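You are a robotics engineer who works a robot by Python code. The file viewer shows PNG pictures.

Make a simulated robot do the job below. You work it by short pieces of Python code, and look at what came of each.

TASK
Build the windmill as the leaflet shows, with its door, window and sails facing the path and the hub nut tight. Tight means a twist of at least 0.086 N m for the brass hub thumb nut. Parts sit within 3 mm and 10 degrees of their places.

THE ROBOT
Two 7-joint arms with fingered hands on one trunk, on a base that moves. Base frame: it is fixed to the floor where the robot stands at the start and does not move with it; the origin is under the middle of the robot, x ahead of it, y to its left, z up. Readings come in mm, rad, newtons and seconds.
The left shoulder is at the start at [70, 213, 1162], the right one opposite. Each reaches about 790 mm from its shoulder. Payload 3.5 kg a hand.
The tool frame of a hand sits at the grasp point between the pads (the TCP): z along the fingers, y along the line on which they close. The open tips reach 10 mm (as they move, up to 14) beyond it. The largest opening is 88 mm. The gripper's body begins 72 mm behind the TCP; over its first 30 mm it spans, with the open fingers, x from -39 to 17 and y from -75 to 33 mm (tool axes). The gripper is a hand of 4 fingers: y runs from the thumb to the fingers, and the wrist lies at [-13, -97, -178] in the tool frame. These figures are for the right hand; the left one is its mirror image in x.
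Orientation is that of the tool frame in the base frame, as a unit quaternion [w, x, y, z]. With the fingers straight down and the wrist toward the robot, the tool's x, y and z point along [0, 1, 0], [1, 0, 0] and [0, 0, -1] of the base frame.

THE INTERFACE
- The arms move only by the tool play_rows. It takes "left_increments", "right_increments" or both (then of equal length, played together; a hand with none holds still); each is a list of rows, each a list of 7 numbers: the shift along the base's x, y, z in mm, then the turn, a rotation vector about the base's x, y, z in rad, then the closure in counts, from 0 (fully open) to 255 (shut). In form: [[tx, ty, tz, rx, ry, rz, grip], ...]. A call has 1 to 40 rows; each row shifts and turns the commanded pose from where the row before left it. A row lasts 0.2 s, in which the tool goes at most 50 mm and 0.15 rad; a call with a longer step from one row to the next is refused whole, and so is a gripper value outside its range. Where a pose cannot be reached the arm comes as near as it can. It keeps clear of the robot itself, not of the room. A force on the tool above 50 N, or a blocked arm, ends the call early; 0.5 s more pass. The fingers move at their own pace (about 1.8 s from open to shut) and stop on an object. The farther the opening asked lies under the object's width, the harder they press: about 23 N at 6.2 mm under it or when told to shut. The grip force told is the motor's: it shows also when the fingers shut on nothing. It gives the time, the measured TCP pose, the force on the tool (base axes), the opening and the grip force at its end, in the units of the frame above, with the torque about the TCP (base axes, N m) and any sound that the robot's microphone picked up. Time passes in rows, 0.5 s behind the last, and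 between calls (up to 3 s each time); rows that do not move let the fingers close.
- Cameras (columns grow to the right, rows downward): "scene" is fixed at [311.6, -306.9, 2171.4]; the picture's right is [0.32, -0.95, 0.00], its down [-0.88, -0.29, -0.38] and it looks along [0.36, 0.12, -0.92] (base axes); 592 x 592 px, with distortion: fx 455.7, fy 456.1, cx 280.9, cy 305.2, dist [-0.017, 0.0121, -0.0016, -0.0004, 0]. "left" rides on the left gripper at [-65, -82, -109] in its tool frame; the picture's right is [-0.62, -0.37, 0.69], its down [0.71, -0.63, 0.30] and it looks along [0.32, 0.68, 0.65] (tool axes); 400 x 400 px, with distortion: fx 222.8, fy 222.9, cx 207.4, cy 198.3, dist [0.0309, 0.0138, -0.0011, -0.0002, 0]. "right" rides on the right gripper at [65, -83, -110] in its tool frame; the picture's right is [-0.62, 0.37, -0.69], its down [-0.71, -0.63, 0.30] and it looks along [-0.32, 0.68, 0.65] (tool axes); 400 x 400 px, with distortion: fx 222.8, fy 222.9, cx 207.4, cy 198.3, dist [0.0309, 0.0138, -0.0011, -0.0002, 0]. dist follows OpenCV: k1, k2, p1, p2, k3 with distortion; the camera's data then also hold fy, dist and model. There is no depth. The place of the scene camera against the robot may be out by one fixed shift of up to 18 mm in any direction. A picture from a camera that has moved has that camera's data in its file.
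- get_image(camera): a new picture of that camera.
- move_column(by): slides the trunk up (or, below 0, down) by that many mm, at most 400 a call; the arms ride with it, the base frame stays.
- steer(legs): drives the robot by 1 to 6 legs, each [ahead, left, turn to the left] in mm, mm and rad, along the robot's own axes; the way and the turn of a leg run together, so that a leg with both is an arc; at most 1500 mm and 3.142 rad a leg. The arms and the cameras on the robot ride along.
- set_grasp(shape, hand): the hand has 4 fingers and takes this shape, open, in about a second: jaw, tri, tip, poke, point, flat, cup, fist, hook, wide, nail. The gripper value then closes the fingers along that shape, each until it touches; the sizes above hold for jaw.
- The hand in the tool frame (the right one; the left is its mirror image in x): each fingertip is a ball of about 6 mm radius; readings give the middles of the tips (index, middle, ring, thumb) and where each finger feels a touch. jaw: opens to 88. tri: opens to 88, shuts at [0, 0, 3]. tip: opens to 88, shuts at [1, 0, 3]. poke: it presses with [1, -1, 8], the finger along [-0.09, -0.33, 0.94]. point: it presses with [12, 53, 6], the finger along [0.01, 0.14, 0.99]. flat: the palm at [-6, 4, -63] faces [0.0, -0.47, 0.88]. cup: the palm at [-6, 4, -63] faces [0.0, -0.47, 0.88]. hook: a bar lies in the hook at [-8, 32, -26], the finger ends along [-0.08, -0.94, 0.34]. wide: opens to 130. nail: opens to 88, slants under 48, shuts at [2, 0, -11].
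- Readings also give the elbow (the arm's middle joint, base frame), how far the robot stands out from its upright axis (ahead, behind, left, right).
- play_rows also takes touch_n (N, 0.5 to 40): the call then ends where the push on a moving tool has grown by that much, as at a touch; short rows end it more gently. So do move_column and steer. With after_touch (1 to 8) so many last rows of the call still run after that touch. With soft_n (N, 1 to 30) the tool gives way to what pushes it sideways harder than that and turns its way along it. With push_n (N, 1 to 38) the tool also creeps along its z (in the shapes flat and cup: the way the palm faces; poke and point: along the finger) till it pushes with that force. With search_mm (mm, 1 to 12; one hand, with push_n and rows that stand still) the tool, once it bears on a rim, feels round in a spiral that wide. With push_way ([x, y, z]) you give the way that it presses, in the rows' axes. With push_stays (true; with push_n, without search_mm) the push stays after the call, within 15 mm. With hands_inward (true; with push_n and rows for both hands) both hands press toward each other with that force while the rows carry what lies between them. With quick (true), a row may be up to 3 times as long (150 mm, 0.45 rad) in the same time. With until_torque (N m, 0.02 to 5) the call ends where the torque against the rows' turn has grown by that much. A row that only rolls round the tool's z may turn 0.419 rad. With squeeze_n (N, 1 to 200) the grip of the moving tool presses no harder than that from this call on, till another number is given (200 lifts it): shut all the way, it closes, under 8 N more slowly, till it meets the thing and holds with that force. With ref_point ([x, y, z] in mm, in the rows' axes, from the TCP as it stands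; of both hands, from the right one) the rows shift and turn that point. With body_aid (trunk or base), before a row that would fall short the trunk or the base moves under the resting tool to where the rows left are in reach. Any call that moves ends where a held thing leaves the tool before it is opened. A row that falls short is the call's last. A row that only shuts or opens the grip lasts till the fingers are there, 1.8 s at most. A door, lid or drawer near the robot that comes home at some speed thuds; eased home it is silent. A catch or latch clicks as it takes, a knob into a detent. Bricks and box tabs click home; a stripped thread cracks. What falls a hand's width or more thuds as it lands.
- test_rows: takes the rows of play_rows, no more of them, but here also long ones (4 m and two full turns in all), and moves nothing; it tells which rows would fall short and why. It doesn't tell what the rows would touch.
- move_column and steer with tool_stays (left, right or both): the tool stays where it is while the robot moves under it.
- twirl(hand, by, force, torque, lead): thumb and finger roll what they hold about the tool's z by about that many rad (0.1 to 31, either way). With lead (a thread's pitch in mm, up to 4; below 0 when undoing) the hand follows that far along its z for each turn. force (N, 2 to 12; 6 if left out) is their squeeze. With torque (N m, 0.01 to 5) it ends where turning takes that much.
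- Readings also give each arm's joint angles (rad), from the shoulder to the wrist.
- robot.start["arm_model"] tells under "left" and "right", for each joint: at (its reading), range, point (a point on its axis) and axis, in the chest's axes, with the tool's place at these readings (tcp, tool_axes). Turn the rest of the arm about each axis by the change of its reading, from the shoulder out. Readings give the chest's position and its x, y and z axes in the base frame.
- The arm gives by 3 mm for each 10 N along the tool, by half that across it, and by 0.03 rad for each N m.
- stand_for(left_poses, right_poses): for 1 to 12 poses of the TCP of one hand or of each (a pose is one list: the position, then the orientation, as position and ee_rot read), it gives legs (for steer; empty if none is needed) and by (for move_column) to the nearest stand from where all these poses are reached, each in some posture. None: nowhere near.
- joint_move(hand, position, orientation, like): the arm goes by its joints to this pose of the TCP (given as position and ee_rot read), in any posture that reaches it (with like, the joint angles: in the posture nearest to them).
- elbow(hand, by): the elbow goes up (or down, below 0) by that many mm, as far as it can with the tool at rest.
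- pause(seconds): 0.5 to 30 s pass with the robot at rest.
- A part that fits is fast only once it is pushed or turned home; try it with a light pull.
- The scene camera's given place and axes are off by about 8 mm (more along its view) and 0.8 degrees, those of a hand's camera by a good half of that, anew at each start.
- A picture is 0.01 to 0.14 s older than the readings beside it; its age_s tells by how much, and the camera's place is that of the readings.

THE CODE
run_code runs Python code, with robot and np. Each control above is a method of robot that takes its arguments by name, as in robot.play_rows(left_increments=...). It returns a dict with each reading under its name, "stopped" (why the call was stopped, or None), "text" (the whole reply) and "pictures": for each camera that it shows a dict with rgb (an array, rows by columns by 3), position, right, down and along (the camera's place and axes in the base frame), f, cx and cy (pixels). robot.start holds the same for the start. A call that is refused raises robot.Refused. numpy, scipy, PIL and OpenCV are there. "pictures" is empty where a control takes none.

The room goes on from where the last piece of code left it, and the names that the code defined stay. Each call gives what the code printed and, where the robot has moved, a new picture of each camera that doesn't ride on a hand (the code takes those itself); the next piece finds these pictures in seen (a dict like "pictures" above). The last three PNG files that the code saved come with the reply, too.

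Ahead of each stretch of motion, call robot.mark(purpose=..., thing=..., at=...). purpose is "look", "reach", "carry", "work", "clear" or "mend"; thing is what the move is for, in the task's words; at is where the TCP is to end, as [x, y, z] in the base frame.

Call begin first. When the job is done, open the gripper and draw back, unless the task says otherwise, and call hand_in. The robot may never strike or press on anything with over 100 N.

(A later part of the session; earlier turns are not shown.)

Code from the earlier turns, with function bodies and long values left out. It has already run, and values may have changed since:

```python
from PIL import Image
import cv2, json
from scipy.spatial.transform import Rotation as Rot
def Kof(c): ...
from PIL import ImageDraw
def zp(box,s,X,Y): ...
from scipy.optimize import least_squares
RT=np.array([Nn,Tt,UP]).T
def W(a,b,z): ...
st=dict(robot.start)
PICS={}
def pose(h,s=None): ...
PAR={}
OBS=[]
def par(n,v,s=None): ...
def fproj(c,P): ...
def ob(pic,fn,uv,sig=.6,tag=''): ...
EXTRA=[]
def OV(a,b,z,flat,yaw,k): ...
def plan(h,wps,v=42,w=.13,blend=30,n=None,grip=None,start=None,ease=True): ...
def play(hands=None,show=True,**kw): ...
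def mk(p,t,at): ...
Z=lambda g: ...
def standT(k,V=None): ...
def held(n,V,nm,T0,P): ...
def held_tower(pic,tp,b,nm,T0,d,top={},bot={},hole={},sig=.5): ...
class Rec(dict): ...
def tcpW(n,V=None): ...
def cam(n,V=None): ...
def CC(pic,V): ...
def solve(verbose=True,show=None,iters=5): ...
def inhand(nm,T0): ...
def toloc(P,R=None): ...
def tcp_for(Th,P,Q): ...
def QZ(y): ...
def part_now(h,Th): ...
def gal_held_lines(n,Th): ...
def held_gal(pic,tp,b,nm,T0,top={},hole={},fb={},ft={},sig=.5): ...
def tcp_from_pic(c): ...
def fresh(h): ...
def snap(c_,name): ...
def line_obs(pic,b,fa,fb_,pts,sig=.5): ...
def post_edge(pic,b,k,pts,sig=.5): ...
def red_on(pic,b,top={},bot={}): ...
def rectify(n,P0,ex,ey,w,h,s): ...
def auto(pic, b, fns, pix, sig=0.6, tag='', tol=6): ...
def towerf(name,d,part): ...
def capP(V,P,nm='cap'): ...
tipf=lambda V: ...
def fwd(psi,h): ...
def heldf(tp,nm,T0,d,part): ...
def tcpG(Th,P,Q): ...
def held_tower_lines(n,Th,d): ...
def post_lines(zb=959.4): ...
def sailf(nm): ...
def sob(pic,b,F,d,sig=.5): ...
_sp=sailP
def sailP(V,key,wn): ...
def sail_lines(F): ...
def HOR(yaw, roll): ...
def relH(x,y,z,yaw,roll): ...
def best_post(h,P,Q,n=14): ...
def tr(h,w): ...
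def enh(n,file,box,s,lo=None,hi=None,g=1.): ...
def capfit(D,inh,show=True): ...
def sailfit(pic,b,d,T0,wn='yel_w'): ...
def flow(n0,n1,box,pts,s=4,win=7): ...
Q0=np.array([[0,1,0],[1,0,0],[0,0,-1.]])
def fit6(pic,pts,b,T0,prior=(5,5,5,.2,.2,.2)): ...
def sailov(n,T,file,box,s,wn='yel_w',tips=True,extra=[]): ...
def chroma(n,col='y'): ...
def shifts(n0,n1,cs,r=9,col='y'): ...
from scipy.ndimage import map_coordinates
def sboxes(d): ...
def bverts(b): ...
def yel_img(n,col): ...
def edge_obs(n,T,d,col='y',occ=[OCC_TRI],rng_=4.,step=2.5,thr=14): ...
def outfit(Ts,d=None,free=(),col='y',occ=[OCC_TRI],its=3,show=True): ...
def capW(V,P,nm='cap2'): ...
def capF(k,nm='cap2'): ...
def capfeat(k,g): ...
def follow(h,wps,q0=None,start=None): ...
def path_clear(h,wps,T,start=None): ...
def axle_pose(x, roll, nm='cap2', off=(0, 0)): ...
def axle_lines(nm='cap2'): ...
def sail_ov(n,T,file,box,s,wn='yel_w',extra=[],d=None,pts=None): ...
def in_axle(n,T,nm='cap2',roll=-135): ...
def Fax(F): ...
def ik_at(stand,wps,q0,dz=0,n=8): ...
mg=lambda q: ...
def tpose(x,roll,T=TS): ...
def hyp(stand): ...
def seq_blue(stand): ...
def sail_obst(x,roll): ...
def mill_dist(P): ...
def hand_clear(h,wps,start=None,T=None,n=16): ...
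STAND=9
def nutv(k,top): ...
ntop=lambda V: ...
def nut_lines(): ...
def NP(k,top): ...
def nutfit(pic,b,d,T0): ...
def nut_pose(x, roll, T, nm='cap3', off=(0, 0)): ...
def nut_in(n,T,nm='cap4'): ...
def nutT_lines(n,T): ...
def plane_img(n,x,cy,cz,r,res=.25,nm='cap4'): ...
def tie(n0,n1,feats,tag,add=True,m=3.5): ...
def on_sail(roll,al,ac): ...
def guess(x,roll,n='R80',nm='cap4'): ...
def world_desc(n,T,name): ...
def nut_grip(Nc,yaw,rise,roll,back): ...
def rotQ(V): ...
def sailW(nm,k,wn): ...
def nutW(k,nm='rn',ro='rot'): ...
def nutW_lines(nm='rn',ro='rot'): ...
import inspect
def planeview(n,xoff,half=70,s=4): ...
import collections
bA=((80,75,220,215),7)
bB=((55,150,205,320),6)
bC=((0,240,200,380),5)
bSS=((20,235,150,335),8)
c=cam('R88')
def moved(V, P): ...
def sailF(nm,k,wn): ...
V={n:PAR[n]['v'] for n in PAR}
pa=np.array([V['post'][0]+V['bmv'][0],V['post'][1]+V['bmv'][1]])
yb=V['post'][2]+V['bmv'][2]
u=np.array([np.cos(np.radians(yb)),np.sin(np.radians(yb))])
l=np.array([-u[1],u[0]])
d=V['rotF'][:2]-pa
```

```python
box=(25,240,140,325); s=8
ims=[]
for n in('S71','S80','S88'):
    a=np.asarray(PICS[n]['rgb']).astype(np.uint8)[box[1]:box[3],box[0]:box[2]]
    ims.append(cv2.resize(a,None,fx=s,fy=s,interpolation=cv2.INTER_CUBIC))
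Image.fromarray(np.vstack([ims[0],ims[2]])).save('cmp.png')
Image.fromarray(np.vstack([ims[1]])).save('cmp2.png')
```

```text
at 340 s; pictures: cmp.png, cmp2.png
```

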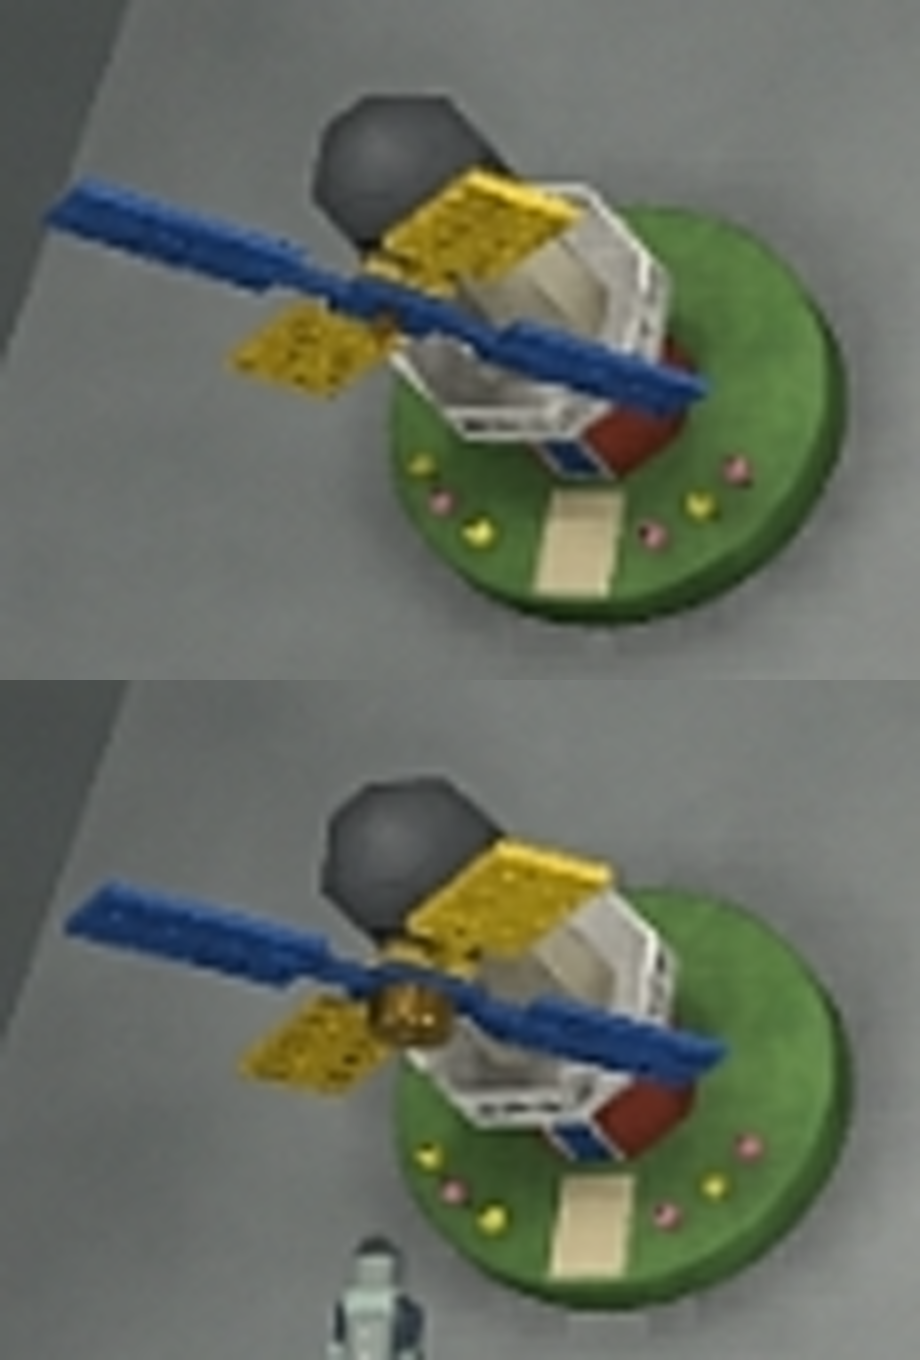

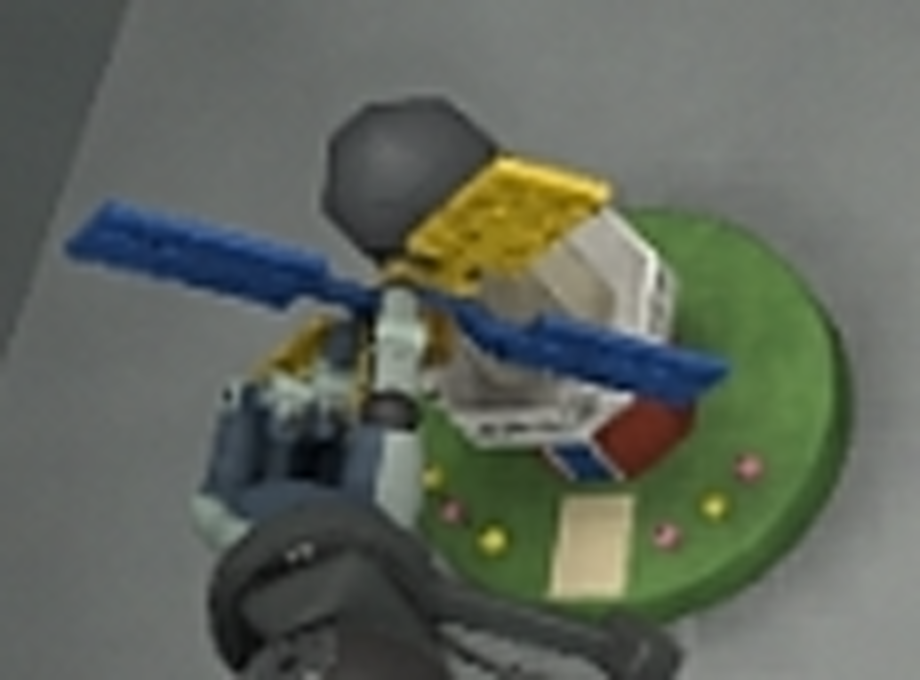

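```python
from scipy.ndimage import gaussian_filter
V={n:PAR[n]['v'] for n in PAR}
cS=cam('S88')
def backz(uv,z):
    xn=cv2.undistortPoints(np.asarray(uv,float)[:,None,:],Kof(PICS['S88']),np.array(PICS['S88']['dist'],float))[:,0]
    d=xn[:,:1]*cS['right']+xn[:,1:]*cS['down']+cS['along']; t=(z-cS['position'][2])/d[:,2]; return cS['position']+d*t[:,None]
def reg(n0,n1,polys,cen,init=(0,0,0),sg=.7,fixrot=None):
    A=gaussian_filter(np.asarray(PICS[n0]['rgb']).astype(float),(sg,sg,0)); B=gaussian_filter(np.asarray(PICS[n1]['rgb']).astype(float),(sg,sg,0))
    UV=[];PP=[]
    for poly,z in polys:
        m=np.zeros((85*8,115*8),np.uint8); cv2.fillPoly(m,[np.array(poly,np.int32)],1); yy,xx=np.nonzero(m[::4,::4]); uv=np.stack([25+(xx*4+.5)/8-.5,240+(yy*4+.5)/8-.5],1)
        UV.append(uv); PP.append(backz(uv,z))
    UV=np.vstack(UV); PP=np.vstack(PP); a=np.stack([map_coordinates(A[...,k],[UV[:,1],UV[:,0]],order=3) for k in range(3)],1)
    c0=W(cen[0],cen[1],0)
    def res(x):
        th=x[2] if fixrot is None else fixrot
        Q=(PP-c0)@Rot.from_euler('z',th,degrees=True).as_matrix().T+c0+RT@np.array([x[0],x[1],0]); uv=fproj(cS,Q)
        b=np.stack([map_coordinates(B[...,k],[uv[:,1],uv[:,0]],order=3) for k in range(3)],1); return (b*x[3]+x[4]-a).ravel()
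    r=least_squares(res,[*init,1,0],loss='soft_l1',f_scale=6,diff_step=None,x_scale=[1,1,1,.02,2]); return r.x.round(2),np.sqrt((r.fun**2).mean()).round(1)
base_polys=[([(525,480),(635,480),(630,606),(522,606)],888.2),([(640,192),(760,215),(840,310),(850,420),(770,540),(640,612),(640,585),(760,510),(810,410),(800,320),(740,250),(650,225)],884),
            ([(405,445),(440,445),(505,520),(495,555),(455,550),(420,510)],903),([(635,520),(720,452),(755,455),(755,485),(665,555),(635,555)],903),([(378,420),(402,420),(410,490),(460,560),(520,595),(515,622),(440,580),(385,500)],887.7)]
print('base',reg('S71','S88',base_polys,V['post'][:2],(-1,-3,2.5)))
print('base w/o path',reg('S71','S88',base_polys[1:],V['post'][:2],(-1,-3,2.5)))
gal=[([(455,405),(560,405),(590,400),(600,420),(580,450),(455,450)],972),([(620,230),(650,230),(682,280),(675,345),(635,335),(640,285)],972)]
print('gallery',reg('S71','S88',gal,V['post'][:2],(-1,-3,2.5)))
cap=[([(360,82),(460,82),(490,130),(400,190),(360,240),(335,240),(300,195),(305,135)],1080)]
for th in(None,2.5,4.5,6): print('cap',th,reg('S71','S88',cap,V['post'][:2],(-1,-3,4.5),fixrot=th))
# blue sail: points lie in the sail plane
def regsail():
    out=[]
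    for poly,z in (([(35,220),(70,165),(200,205),(180,280)],1125),([(600,340),(720,375),(715,400),(660,425),(590,405)],1000),([(330,268),(450,300),(430,345),(320,315)],1062)):
        out.append(reg('S71','S88',[(poly,z)],V['post'][:2],(-1,-3,4.5),fixrot=4.5))
    return out
print(regsail())
```

```text
base (array([-1.4, -3.2,  2.2,  1. , -1. ]), np.float64(4.7))
base w/o path (array([-1.5, -3.3,  2.2,  1. , -2.1]), np.float64(4.9))
gallery (array([-1.7, -2.8,  1.6,  1. ,  0.9]), np.float64(10.6))
cap None (array([-1.9, -3.2,  3.3,  1. ,  0.8]), np.float64(3.1))
cap 2.5 (array([ -1.9,  -3.2, -45.8,   1. ,   0.6]), np.float64(3.1))
cap 4.5 (array([  -1.9,   -3.2, -146.4,    1. ,    1. ]), np.float64(3.1))
cap 6 (array([  -1.8,   -3.2, -951.2,    1. ,    1.4]), np.float64(3.3))
[(array([  -2.7,   -8.2, 5386.4,    1. ,    6.8]), np.float64(6.2)), (array([   0.6,   -1.6, 2117.3,    1. ,   -0. ]), np.float64(9.0)), (array([ 3.0e-01, -1.0e+01,  6.3e+10,  5.1e-01,  3.2e+01]), np.float64(19.9))]
at 340 s; pictures: none, as the robot has not moved
```

```python
print('S80->S88 blue UL',reg('S80','S88',[([(55,245),(100,190),(220,220),(200,300)],1125)],V['post'][:2],fixrot=0)[0][:2], 'LR',reg('S80','S88',[([(620,325),(735,355),(735,380),(680,410),(610,395)],1000)],V['post'][:2],fixrot=0)[0][:2],
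 'cap',reg('S80','S88',[([(370,82),(460,82),(490,130),(400,190),(360,240),(335,240),(310,195),(315,135)],1080)],V['post'][:2],fixrot=0)[0][:2],'base',reg('S80','S88',[base_polys[1],base_polys[3]],V['post'][:2])[0][:3])
print(V['cg'],V['cap_d'],V['cap4'])
pa=(V['post'][0]-1.4,V['post'][1]-3.2); yb=V['post'][2]+2.2
z0=V['post_d'][2]
def nominal_lines(yc=yb,dc=(0,0)):
    L=[]
    L.append([OV(*pa,z0,V['red_d'][2],yb,k) for k in range(9)])
    L.append([OV(*pa,z0+64.6+21.4,89.7,yb,k) for k in range(9)])
    L.append([OV(*pa,z0+64.6,89.7,yb,k) for k in range(9)])
    zc=V['cap4'][2]
    L.append([OV(*pa,zc,45.3,yb,k) for k in range(9)])
    pc=(pa[0]+dc[0],pa[1]+dc[1])
    for z in(0,30): L.append([OV(*pc,zc+z,54.7,yc,k) for k in range(9)])
    Q=QZ(yc); o=W(*pc,zc+15.9)
    for x in (-48.1,-60.3): L.append([o+Q@np.array([x,14.3*np.cos(t),14.3*np.sin(t)]) for t in np.linspace(0,2*np.pi,37)])
    L.append([o+Q@np.array([-60.3,2.5*np.cos(t),2.5*np.sin(t)]) for t in np.linspace(0,2*np.pi,17)])
    L.append([W(pa[0]+84.1*np.cos(t),pa[1]+84.1*np.sin(t),z0) for t in np.linspace(0,6.284,60)])
    L.append([moved({**V,'bmv':np.array([-1.4,-3.2,2.2])},RT@V[k]) for k in('path FL','path FR','path NR','path NL','path FL')])
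    return L
def ov2(n,file,box,s,L,lo=0,hi=200,g=.7):
    enh(n,file,box,s,lo,hi,g); im=Image.open(file); d=ImageDraw.Draw(im); c=cam(n)
    for Ln in L: d.line([tuple(p) for p in (fproj(c,np.array(Ln,float))-box[:2]+.5)*s],fill=(255,0,255),width=1)
    im.save(file)
from PIL import ImageDraw
ov2('R88','a.png',(70,70,220,310),5,nominal_lines())
ov2('R88','b.png',(75,225,165,310),11,nominal_lines())
ov2('S88','c.png',(55,245,135,325),12,nominal_lines(),hi=230,g=.8)
```

```text
S80->S88 blue UL [0.4 0.2] LR [-0.5  0.4] cap [-0.1  0.1] base [ 0.2 -0.1 -0.2]
[30.  60.7 15.9 41.6 10.2 14.  47.6  8.1 11.5 54.7] [30.6 54.5 54.1 17.4] [ 742.4  258.8 1046.2    4.8]
at 340 s; pictures: a.png, b.png, c.png
```

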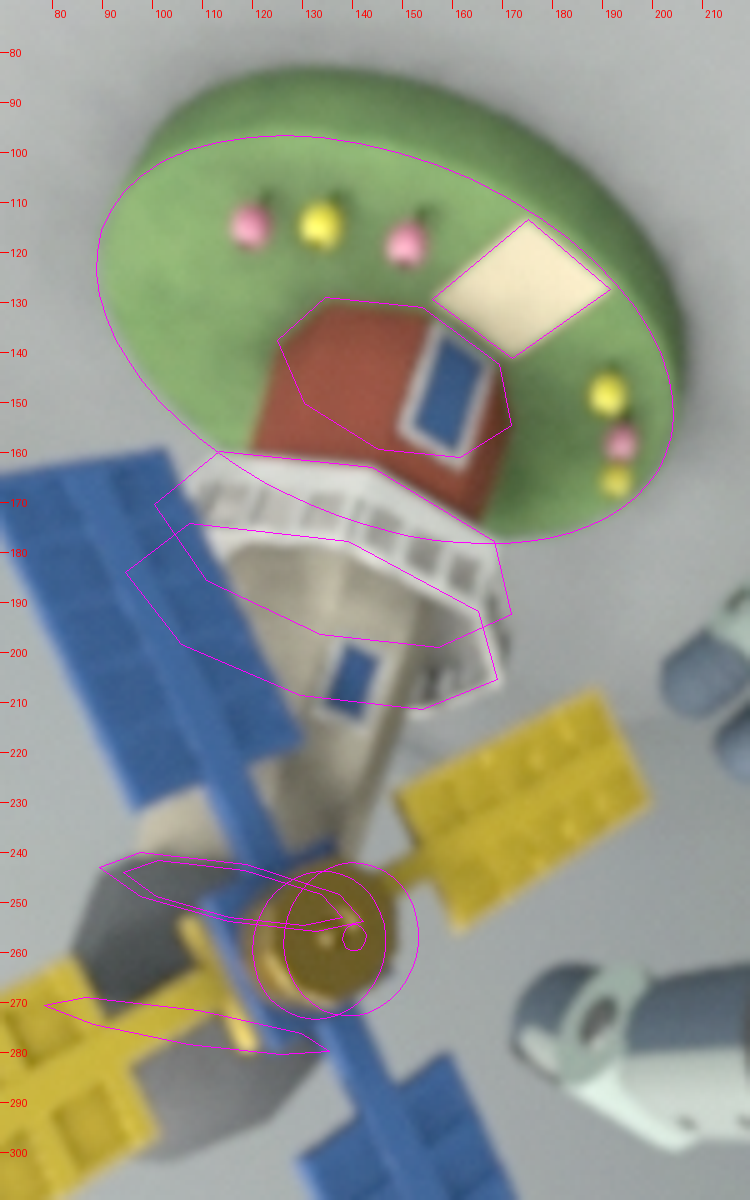

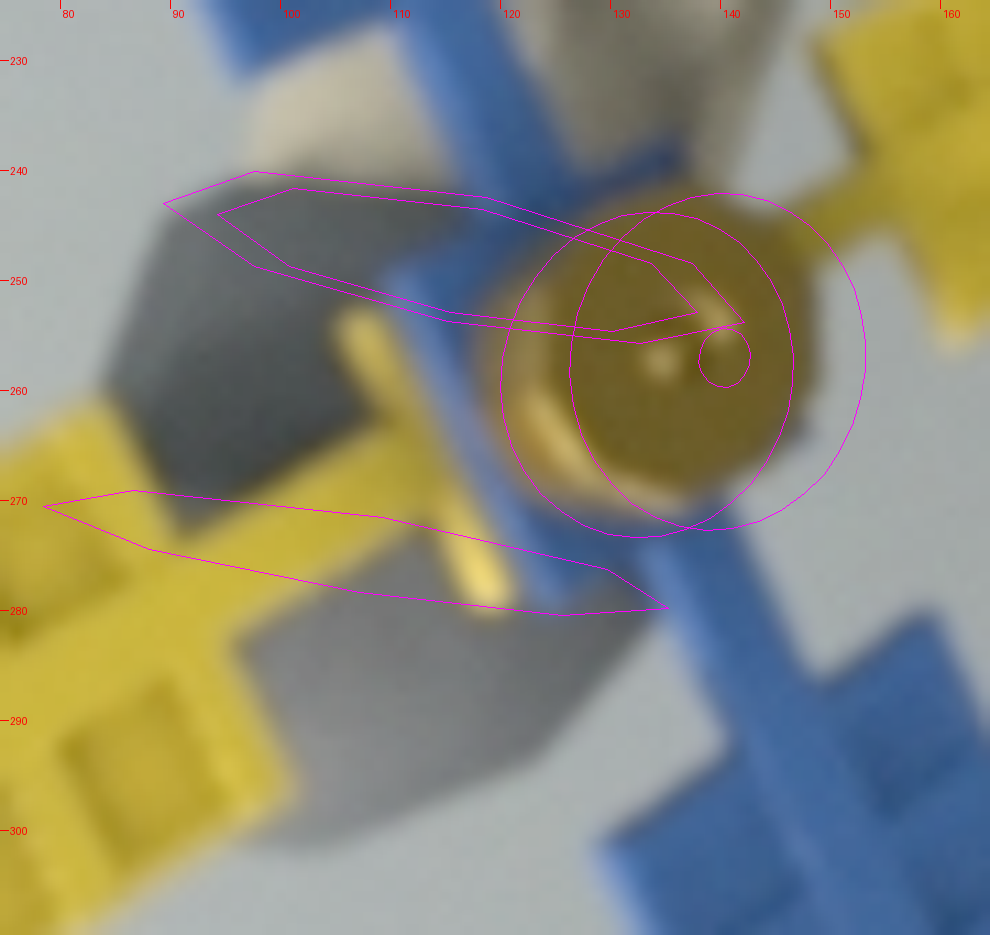

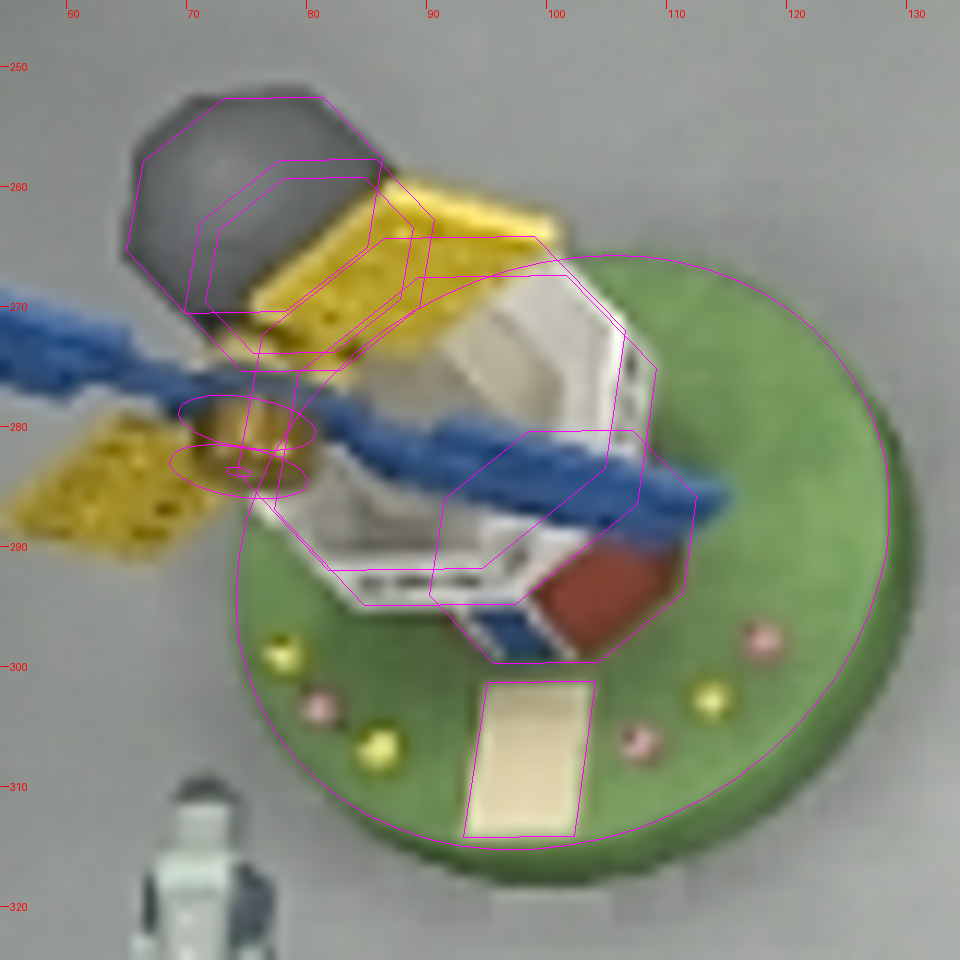

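```python
V={n:PAR[n]['v'] for n in PAR}
P,R=pose('right'); zt=R[:,2]
p88,R88=tcpW('R88')
NcW=W(*V['rotF'][:3])+rotQ({'rot':V['rotF']})@np.array([-V['rn'][0],0,0])     # nut back face centre, world
print('nut back face in tool now',(R88.T@(NcW-p88)).round(1))
NcW2=W(*V['rot'][:3])+rotQ(V)@np.array([-V['rn'][0],0,0]); print('by rot',(R88.T@(NcW2-p88)).round(1))
print('tips',st['right_fingertips'], 'pose read',P,'pic',PICS['R88']['tcp'][0].round(1))
th=np.array(st['right_fingertips'][3]); 
Nl=R@np.array([.3,-1.8,105.9])           # nut back face centre from TCP, robot axes
left=np.cross([0,0,1],zt); left/=np.linalg.norm(left)
d_pre=Nl-zt*9.0-left*24.5-R@th
print('shift',d_pre.round(1),'in tool',(R.T@d_pre).round(1))
wps=[(P+d_pre-zt*25,R),(P+d_pre,R)]
print(tr('right',wps+[(P+d_pre+left*9,R)]))
for nm,t in zip(('idx','mid','ring','thumb'),st['right_fingertips']):
    q=d_pre+R@np.array(t)-Nl; print(nm,'along %.1f left %.1f up %.1f'%(q@zt,q@left,q[2]))
```

```text
nut back face in tool now [ -0.3   0.8 107.6]
by rot [  0.1   0.6 106.7]
tips [[7.0, 27.1, 4.3], [-6.9, 26.4, 4.0], [-21.0, -4.3, -46.9], [0.1, -28.7, 1.8]] pose read [ 522.5  355.4 1060.4] pic [ 521.9  355.9 1059.8]
shift [ 94.   22.6 -22.6] in tool [22.7 17.2 95.1]
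ok
idx along -6.5 left -8.6 up -54.1
mid along -6.8 left 3.8 up -47.9
ring along -57.7 left 4.6 up -15.3
thumb along -9.0 left -24.5 up -0.2
at 340 s; pictures: scene
```

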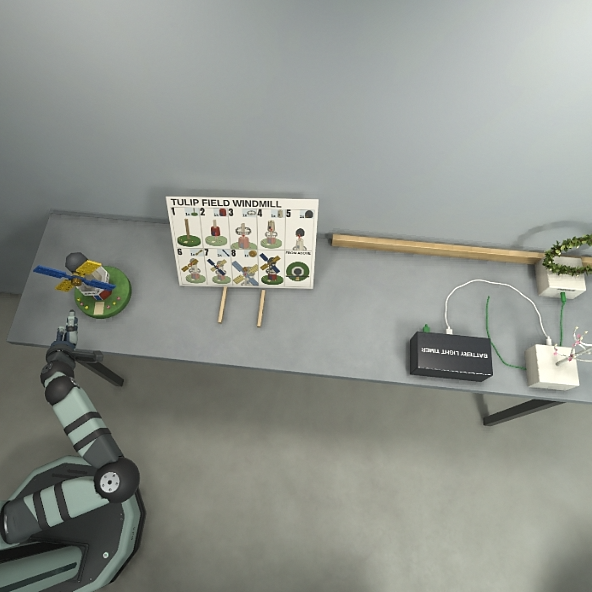

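```python
th=np.array([0,-26.7,2.4]); Nl=R@np.array([.2,-.7,106.4])
d_pre=Nl-zt*9.0-left*24.5-R@th
wps=[(P+d_pre-zt*28,R),(P+d_pre,R)]
rows=plan('right',wps,v=20,blend=20)
print(np.round(rows,1))
mk('mend','cap with the sails, turned 3 degrees off the path',P+d_pre+left*7.5)
r=play(right=rows,touch_n=3)
snap('right','R89')
ov2('R89','a.png',(120,170,280,330),6,nominal_lines()[4:9])
enh('R89','b.png',(0,0,400,400),2.5,0,220,.7)
```

```text
[[  8.3   1.4  -2.7   0.   -0.   -0.  135. ]
 [ 16.6   2.9  -5.5  -0.    0.    0.  135. ]
 [ 16.6   2.9  -5.5   0.    0.    0.  135. ]
 [ 16.7   3.2  -5.1   0.    0.    0.  135. ]
 [ 16.8   4.7  -2.8   0.    0.    0.  135. ]
 [ 13.3   4.9  -0.4   0.   -0.   -0.  135. ]
 [  5.8   2.3   0.1  -0.    0.    0.  135. ]]
t 344.4 stopped: None | robot [-93.2, 448.4, 0.227] [ 10.1 457.9] chest z 1163.2
  right AB [ 684.8  231.  1038. ] F [ 0.1  0.7 -0.1] T [0.01, -0.01, -0.01] w 41.3 gf 0.0 q [1.517, 0.974, 1.672, 1.655, 0.628, 0.215, 2.166]
  >> ["right joints allow a turn about the tool's z of: [1.571, -6.283]"]
at 344 s; pictures: scene, a.png, b.png
```

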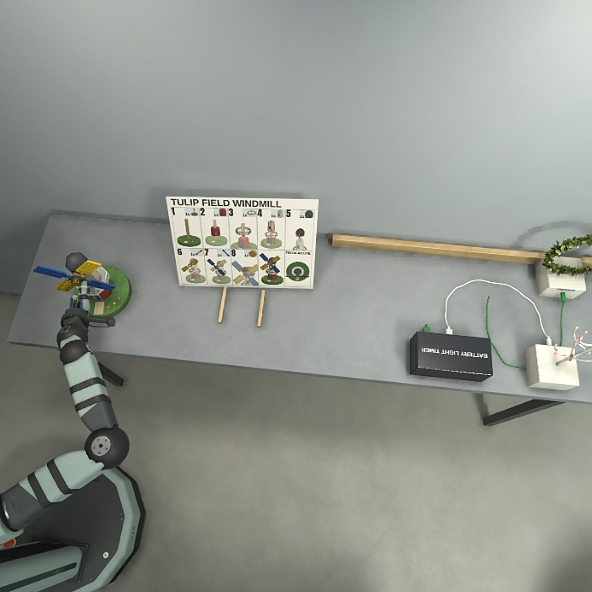

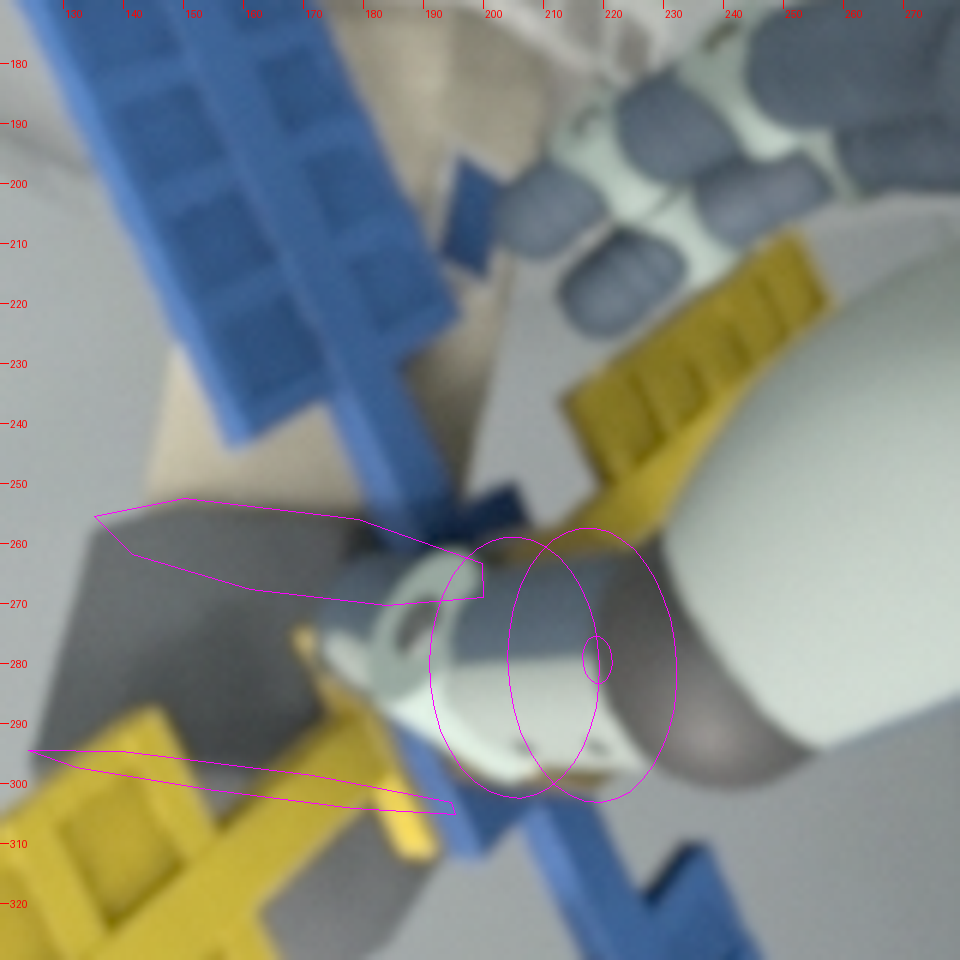

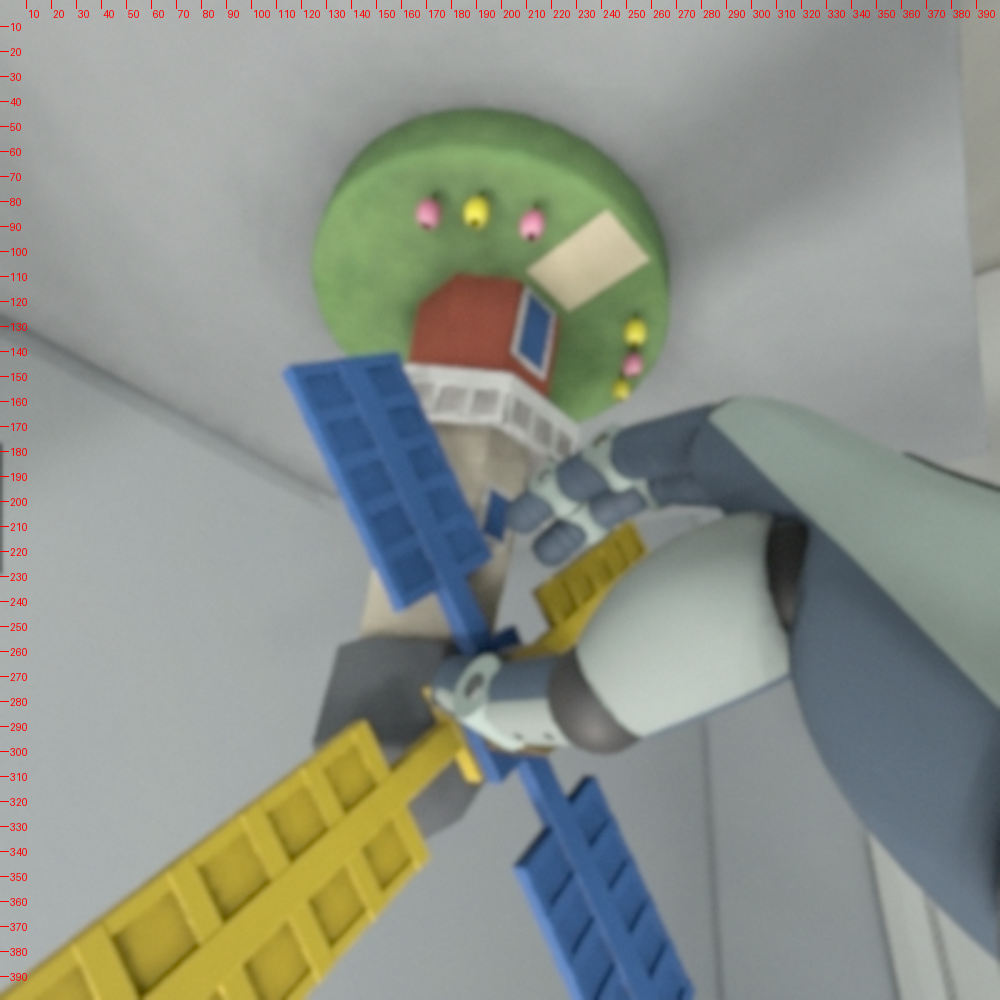

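```python
snap('scene','S89')
def rotor_shift(n0,n1):
    a=reg(n0,n1,[([(55,245),(100,190),(220,220),(200,300)],1125)],V['post'][:2],fixrot=0)[0][:2]
    b=reg(n0,n1,[([(620,325),(735,355),(735,380),(680,410),(610,395)],1000)],V['post'][:2],fixrot=0)[0][:2]
    y=reg(n0,n1,[([(490,145),(620,175),(615,215),(540,250),(450,200)],1130)],V['post'][:2],fixrot=0)[0][:2]
    c=reg(n0,n1,[([(370,82),(460,82),(490,130),(400,190),(360,240),(335,240),(310,195),(315,135)],1080)],V['post'][:2],fixrot=0)[0][:2]
    bs=reg(n0,n1,[base_polys[1],base_polys[3]],V['post'][:2])[0][:3]
    print(n0,n1,'blue UL',a,'LR',b,'yellow UR',y,'cap',c,'base',bs,'| hub',((a+b)/2).round(1),'yaw',np.degrees(-(a[0]-b[0])/125).round(1))
rotor_shift('S88','S89')
r=play(right=[[*map(float,left*d),0,0,0,135] for d in(2,2,1.5)],touch_n=2.5)
snap('right','R90'); snap('scene','S90')
rotor_shift('S88','S90')
ov2('R90','a.png',(120,170,280,330),6,nominal_lines()[4:9])
```

```text
S88 S89 blue UL [-0.2 -0. ] LR [-0.1 -0.1] yellow UR [ 0. -0.] cap [-0.   0.1] base [-0.2  0.   0.1] | hub [-0.1 -0. ] yaw 0.1
t 345.3 stopped: None | robot [-93.2, 448.4, 0.227] [ 10.1 457.9] chest z 1163.2
  right AB [ 685.7  236.4 1036.9] F [ 0.3  0.1 -0.1] T [0.04, -0.01, -0.02] w 41.4 gf 0.1 q [1.518, 0.965, 1.67, 1.66, 0.63, 0.229, 2.175]
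  >> ["right joints allow a turn about the tool's z of: [1.571, -6.283]"]
S88 S90 blue UL [-0.2  0.4] LR [-0.1 -0. ] yellow UR [-1.1  0.2] cap [-0. -0.] base [-0.2  0.   0.1] | hub [-0.2  0.2] yaw 0.1
at 345 s; pictures: scene, a.png
```

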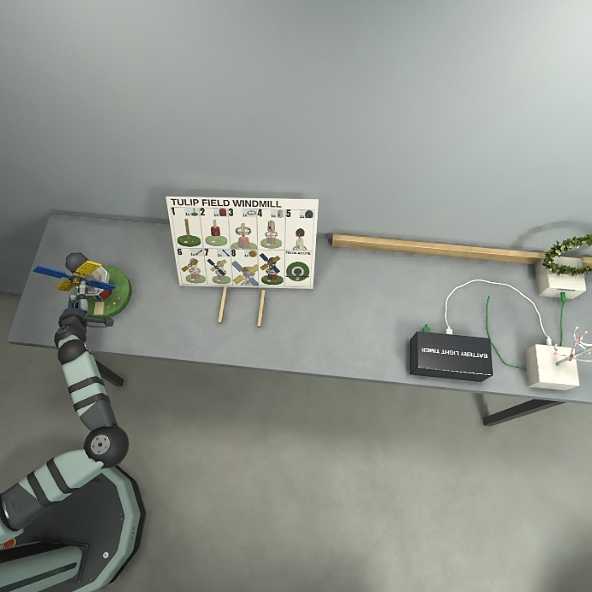

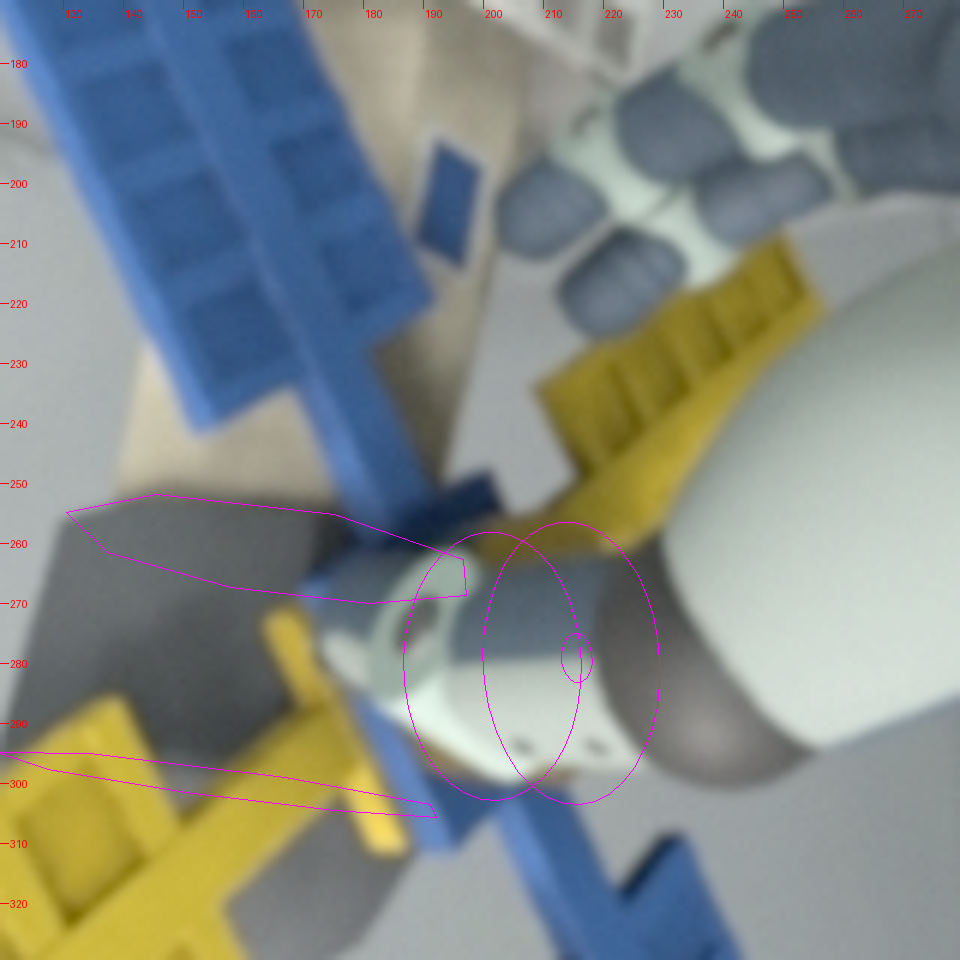

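```python
r=play(right=[[*map(float,left*d),0,0,0,135] for d in(1.5,1.5)],touch_n=2.5)
snap('right','R91'); snap('scene','S91')
rotor_shift('S88','S91')
ov2('R91','a.png',(120,170,280,330),6,nominal_lines()[4:9])
```

```text
t 345.9 stopped: None | robot [-93.2, 448.4, 0.227] [ 10.1 457.9] chest z 1163.2
  right AB [ 684.   239.1 1036.4] F [ 0.  -0.3 -1.6] T [-0.01, -0.01, -0.05] w 41.4 gf 0.0 q [1.518, 0.963, 1.67, 1.667, 0.632, 0.236, 2.18]
   right_touch [None, None, None, [-6.7, -26.9, 2.9]]
  >> ['right_touch: [-, -, -, [-6.7, -26.9, 2.9]]', "right joints allow a turn about the tool's z of: [1.571, -3.316]"]
S88 S91 blue UL [0.1 2.8] LR [-3.1 -0.1] yellow UR [-8.7  2. ] cap [-0.2 -0.2] base [-0.4  0.   0.1] | hub [-1.5  1.3] yaw -1.5
at 346 s; pictures: scene, a.png
```

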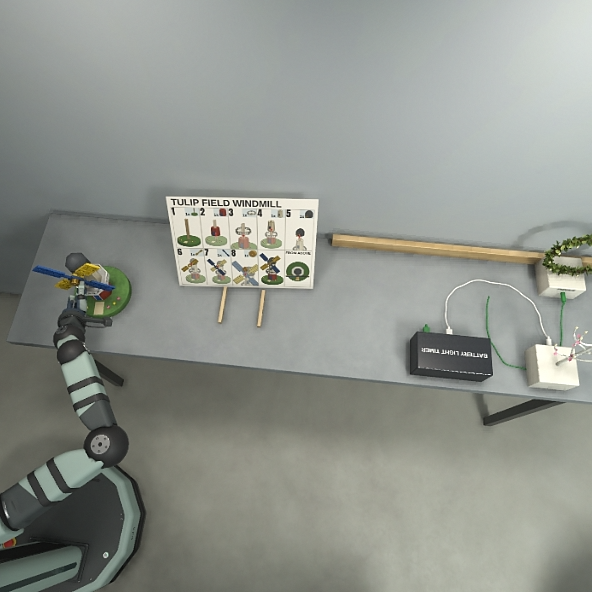

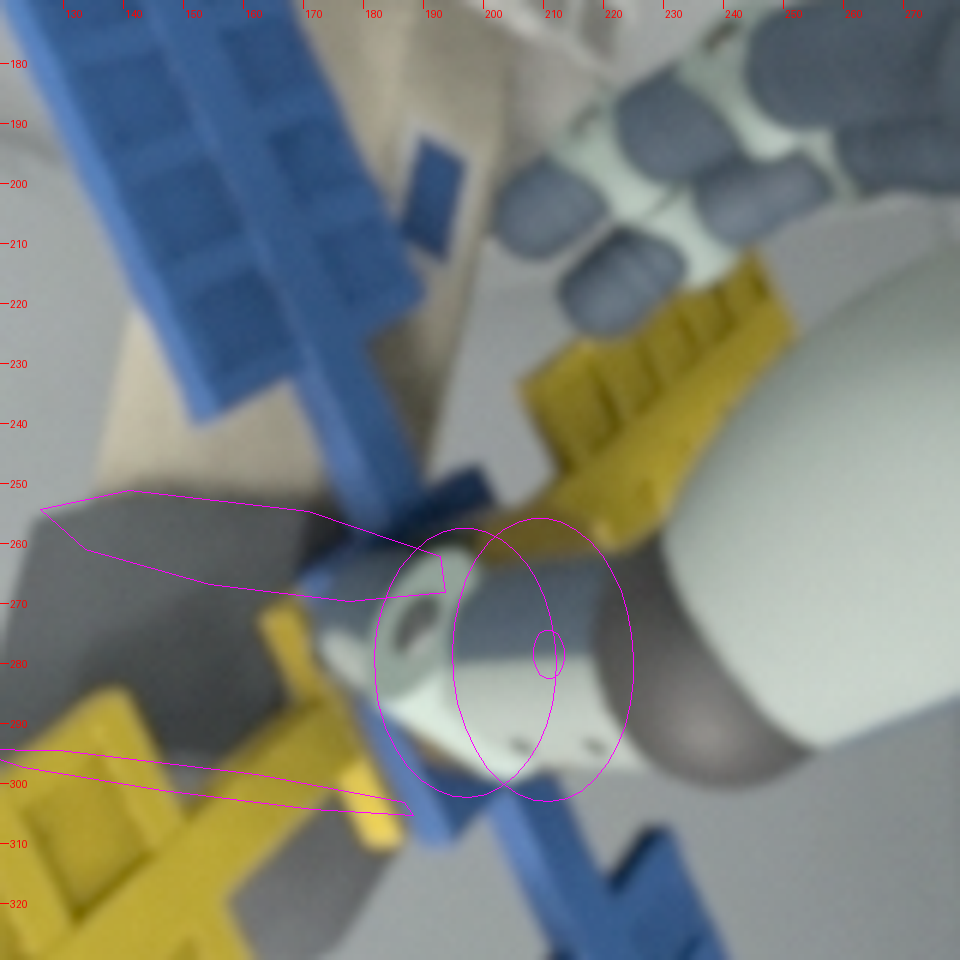

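```python
from scipy.ndimage import binary_erosion
def camshift(n,e):
    c=dict(cam(n)); Rm=Rot.from_rotvec(e[:3]).as_matrix(); c['position']=c['position']+e[3:]
    for k in('right','down','along'): c[k]=Rm@c[k]
    return c
def sample(n,uv,sg=.8):
    key='_g%.1f'%sg
    if key not in PICS[n]: PICS[n][key]=gaussian_filter(np.asarray(PICS[n]['rgb']).astype(float),(sg,sg,0))
    return np.stack([map_coordinates(PICS[n][key][...,k],[uv[:,1],uv[:,0]],order=1,mode='nearest') for k in range(3)],1)
HANDPOLY=np.array([(166,258),(196,252),(222,255),(240,222),(225,230),(196,222),(196,194),(225,172),(290,152),(400,160),(400,400),(330,330),(300,285),(250,306),(200,305),(166,290)],np.float32)
def vis(uv): return np.array([3<u<396 and 3<v<396 and cv2.pointPolygonTest(HANDPOLY,(float(u),float(v)),True)<-4 for u,v in uv])
V={n:PAR[n]['v'] for n in PAR}
# points on the sails' front faces (with a margin past their edges) and on the base
def sailpts(nm):
    s=V[nm]; xs,ys=np.meshgrid(np.arange(-21,21.1,1.),np.r_[np.arange(-108,-32,1.),np.arange(33,109,1.)])
    Pp=np.stack([xs.ravel(),ys.ravel(),np.full(xs.size,5.3-6)],1)
    return s[:3]+Pp@(Rot.from_rotvec(np.radians([0,s[4],s[5]])).as_matrix()@HOR(0,s[3]+V['rollF'][0])@Q0).T
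SP=np.vstack([sailpts('rb'),sailpts('ry')]); O0=W(*V['rotF'][:3]); Qr=rotQ({'rot':V['rotF']})
def chro(a): s=a.sum(1,keepdims=True)+30; return np.hstack([(a[:,2:3]-a[:,0:1])/s*300,(a[:,1:2]-a[:,0:1])/s*300,np.log(s)*25])
xs,ys=np.meshgrid(np.arange(-90,-25,1.),np.arange(-85,85,1.)); m=np.hypot(xs,ys)<88; BPt=np.array([W(pa[0],pa[1],888)])+np.stack([xs[m],ys[m],0*xs[m]],1)@QZ(yb).T
ys2,zs2=np.meshgrid(np.arange(-10,10,.5),np.arange(985,1022,.5)); WP=np.array([W(pa[0],pa[1],0)])+np.stack([-25+0*ys2.ravel(),ys2.ravel(),zs2.ravel()],1)@QZ(yb).T
def rotor_between(n0,n1):
    c0=cam(n0); St=np.vstack([BPt,WP]); ok=vis(fproj(c0,St))&vis(fproj(cam(n1),St)); St=St[ok]; a=chro(sample(n0,fproj(c0,St)))
    def r1(e): 
        d=chro(sample(n1,fproj(camshift(n1,np.r_[e[:3]*1e-3,e[3:]]),St)))-a; d-=np.median(d,0); return np.r_[d.ravel()/3,e[:3]/3*6,e[3:]*6]
    e=least_squares(r1,np.zeros(6),loss='soft_l1',diff_step=None,x_scale=1,jac=lambda x:np.stack([(r1(x+h)-r1(x-h))/.2 for h in np.eye(6)*.1],1)).x
    c1=camshift(n1,np.r_[e[:3]*1e-3,e[3:]])
    Pw=O0+SP@Qr.T; ok=vis(fproj(c0,Pw))&vis(fproj(c1,Pw)); S_=SP[ok]; a=chro(sample(n0,fproj(c0,O0+S_@Qr.T)))
    def r2(x):
        Pn=O0+(x[:3]+S_@Rot.from_rotvec(np.radians(x[3:])).as_matrix().T)@Qr.T; d=chro(sample(n1,fproj(c1,Pn)))-a; return (d-np.median(d,0)).ravel()/3
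    x=least_squares(r2,np.zeros(6),loss='soft_l1',jac=lambda x:np.stack([(r2(x+h)-r2(x-h))/.2 for h in np.eye(6)*.1],1)).x
    print(n0,n1,'camera',e.round(1),'| hub along,left,up',x[:3].round(2),'roll,pitch,yaw',x[3:].round(2),'nut centre',(x[:3]+np.cross(np.radians(x[3:]),[-6.6,0,0])).round(2)); return x
rotor_between('R89','R90'); rotor_between('R89','R91');
```

```text
R89 R90 camera [ 0.5 -5.2  0.7 -2.  -0.2  0.3] | hub along,left,up [-0.7  0.7 -0.2] roll,pitch,yaw [-0.2 -0.6 -0.5] nut centre [-0.7  0.8 -0.2]
R89 R91 camera [-0.3 11.7  2.6  2.4  0.3  2. ] | hub along,left,up [ 1.9  2.1 -0.8] roll,pitch,yaw [-0.1 -1.4 -3.6] nut centre [ 1.9  2.5 -1. ]
at 346 s; pictures: none, as the robot has not moved
```

```python
leftW=standT(STAND)[0]@left
def rotor_between(n0,n1,shift,srot=.7,spos=.5):
    c0=cam(n0); 
    def cs(e):
        c=dict(c0); Rm=Rot.from_rotvec(e[:3]*1e-3).as_matrix(); c['position']=c0['position']+shift+e[3:]
        for k in('right','down','along'): c[k]=Rm@c0[k]
        return c
    def sub(St,w):
        ok=vis(fproj(c0,St))&vis(fproj(cs(np.zeros(6)),St)); St=St[ok]; return St,chro(sample(n0,fproj(c0,St))),w
    sets=[sub(BPt[::3],1/12),sub(WP,1/12)]
    def r1(e):
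        out=[]
        for St,a,w in sets: d=chro(sample(n1,fproj(cs(e),St)))-a; d-=np.median(d,0); out.append(d.ravel()*w)
        return np.r_[np.concatenate(out),e[:3]/srot*3,e[3:]/spos*3]
    e=least_squares(r1,np.zeros(6),jac=lambda x:np.stack([(r1(x+h)-r1(x-h))/.2 for h in np.eye(6)*.1],1)).x
    c1=cs(e)
    Pw=O0+SP@Qr.T; ok=vis(fproj(c0,Pw))&vis(fproj(c1,Pw)); S_=SP[ok]; a=chro(sample(n0,fproj(c0,O0+S_@Qr.T)))
    def r2(x):
        Pn=O0+(x[:3]+S_@Rot.from_rotvec(np.radians(x[3:])).as_matrix().T)@Qr.T; d=chro(sample(n1,fproj(c1,Pn)))-a; return (d-np.median(d,0)).ravel()/3
    x=least_squares(r2,np.zeros(6),loss='soft_l1',jac=lambda x:np.stack([(r2(x+h)-r2(x-h))/.2 for h in np.eye(6)*.1],1)).x
    print(n0,n1,'camera',e.round(1),'| hub along,left,up',x[:3].round(2),'roll,pitch,yaw',x[3:].round(2),'nut centre',(x[:3]+np.cross(np.radians(x[3:]),[-6.6,0,0])).round(2)); return x
rotor_between('R89','R90',leftW*5.5); rotor_between('R89','R91',leftW*8.5);
```

```text
R89 R90 camera [-0.3 -0.5 -0.   0.3  0.1 -0. ] | hub along,left,up [-0.2  0.7 -0.2] roll,pitch,yaw [-0.1 -0.4 -0.5] nut centre [-0.2  0.7 -0.2]
R89 R91 camera [ 0.9  1.7 -0.3  0.5 -0.8  0.3] | hub along,left,up [ 0.   2.  -0.6] roll,pitch,yaw [-0.2 -2.1 -3.7] nut centre [ 0.   2.4 -0.8]
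at 346 s; pictures: none, as the robot has not moved
```

```python
P,R=pose('right')
mk('clear','brass hub thumb nut',P-left*4)
r=play(right=[[*map(float,-left*d),0,0,0,135] for d in(1.5,2.5)])
snap('right','R92'); snap('scene','S92')
rotor_shift('S88','S92'); x92=rotor_between('R89','R92',leftW*4.5)
ims=[]
for n in('R89','R92'):
    enh(n,'t.png',(100,180,260,340),5,0,200,.7); ims.append(np.array(Image.open('t.png').convert('RGB')))
Image.fromarray(np.hstack(ims)).save('a.png')
```

```text
t 346.5 stopped: None | robot [-93.2, 448.4, 0.227] [ 10.1 457.9] chest z 1163.2
  right AB [ 685.2  235.2 1036.8] F [-0.3  0.2  0.2] T [0.03, -0.02, 0.02] w 41.4 gf 0.0 q [1.518, 0.967, 1.669, 1.662, 0.63, 0.227, 2.176]
  >> ["right joints allow a turn about the tool's z of: [1.571, -6.283]"]
S88 S92 blue UL [-0.8  2.1] LR [-2.2 -0. ] yellow UR [-8.6  1.4] cap [-0.4 -0.2] base [-0.4  0.   0.1] | hub [-1.5  1. ] yaw -0.6
R89 R92 camera [ 0.8  1.1  0.   0.1 -0.1  0.4] | hub along,left,up [-0.2  1.7 -0.7] roll,pitch,yaw [-0.1 -2.5 -3.3] nut centre [-0.2  2.1 -1. ]
at 347 s; pictures: scene, t.png, a.png
```

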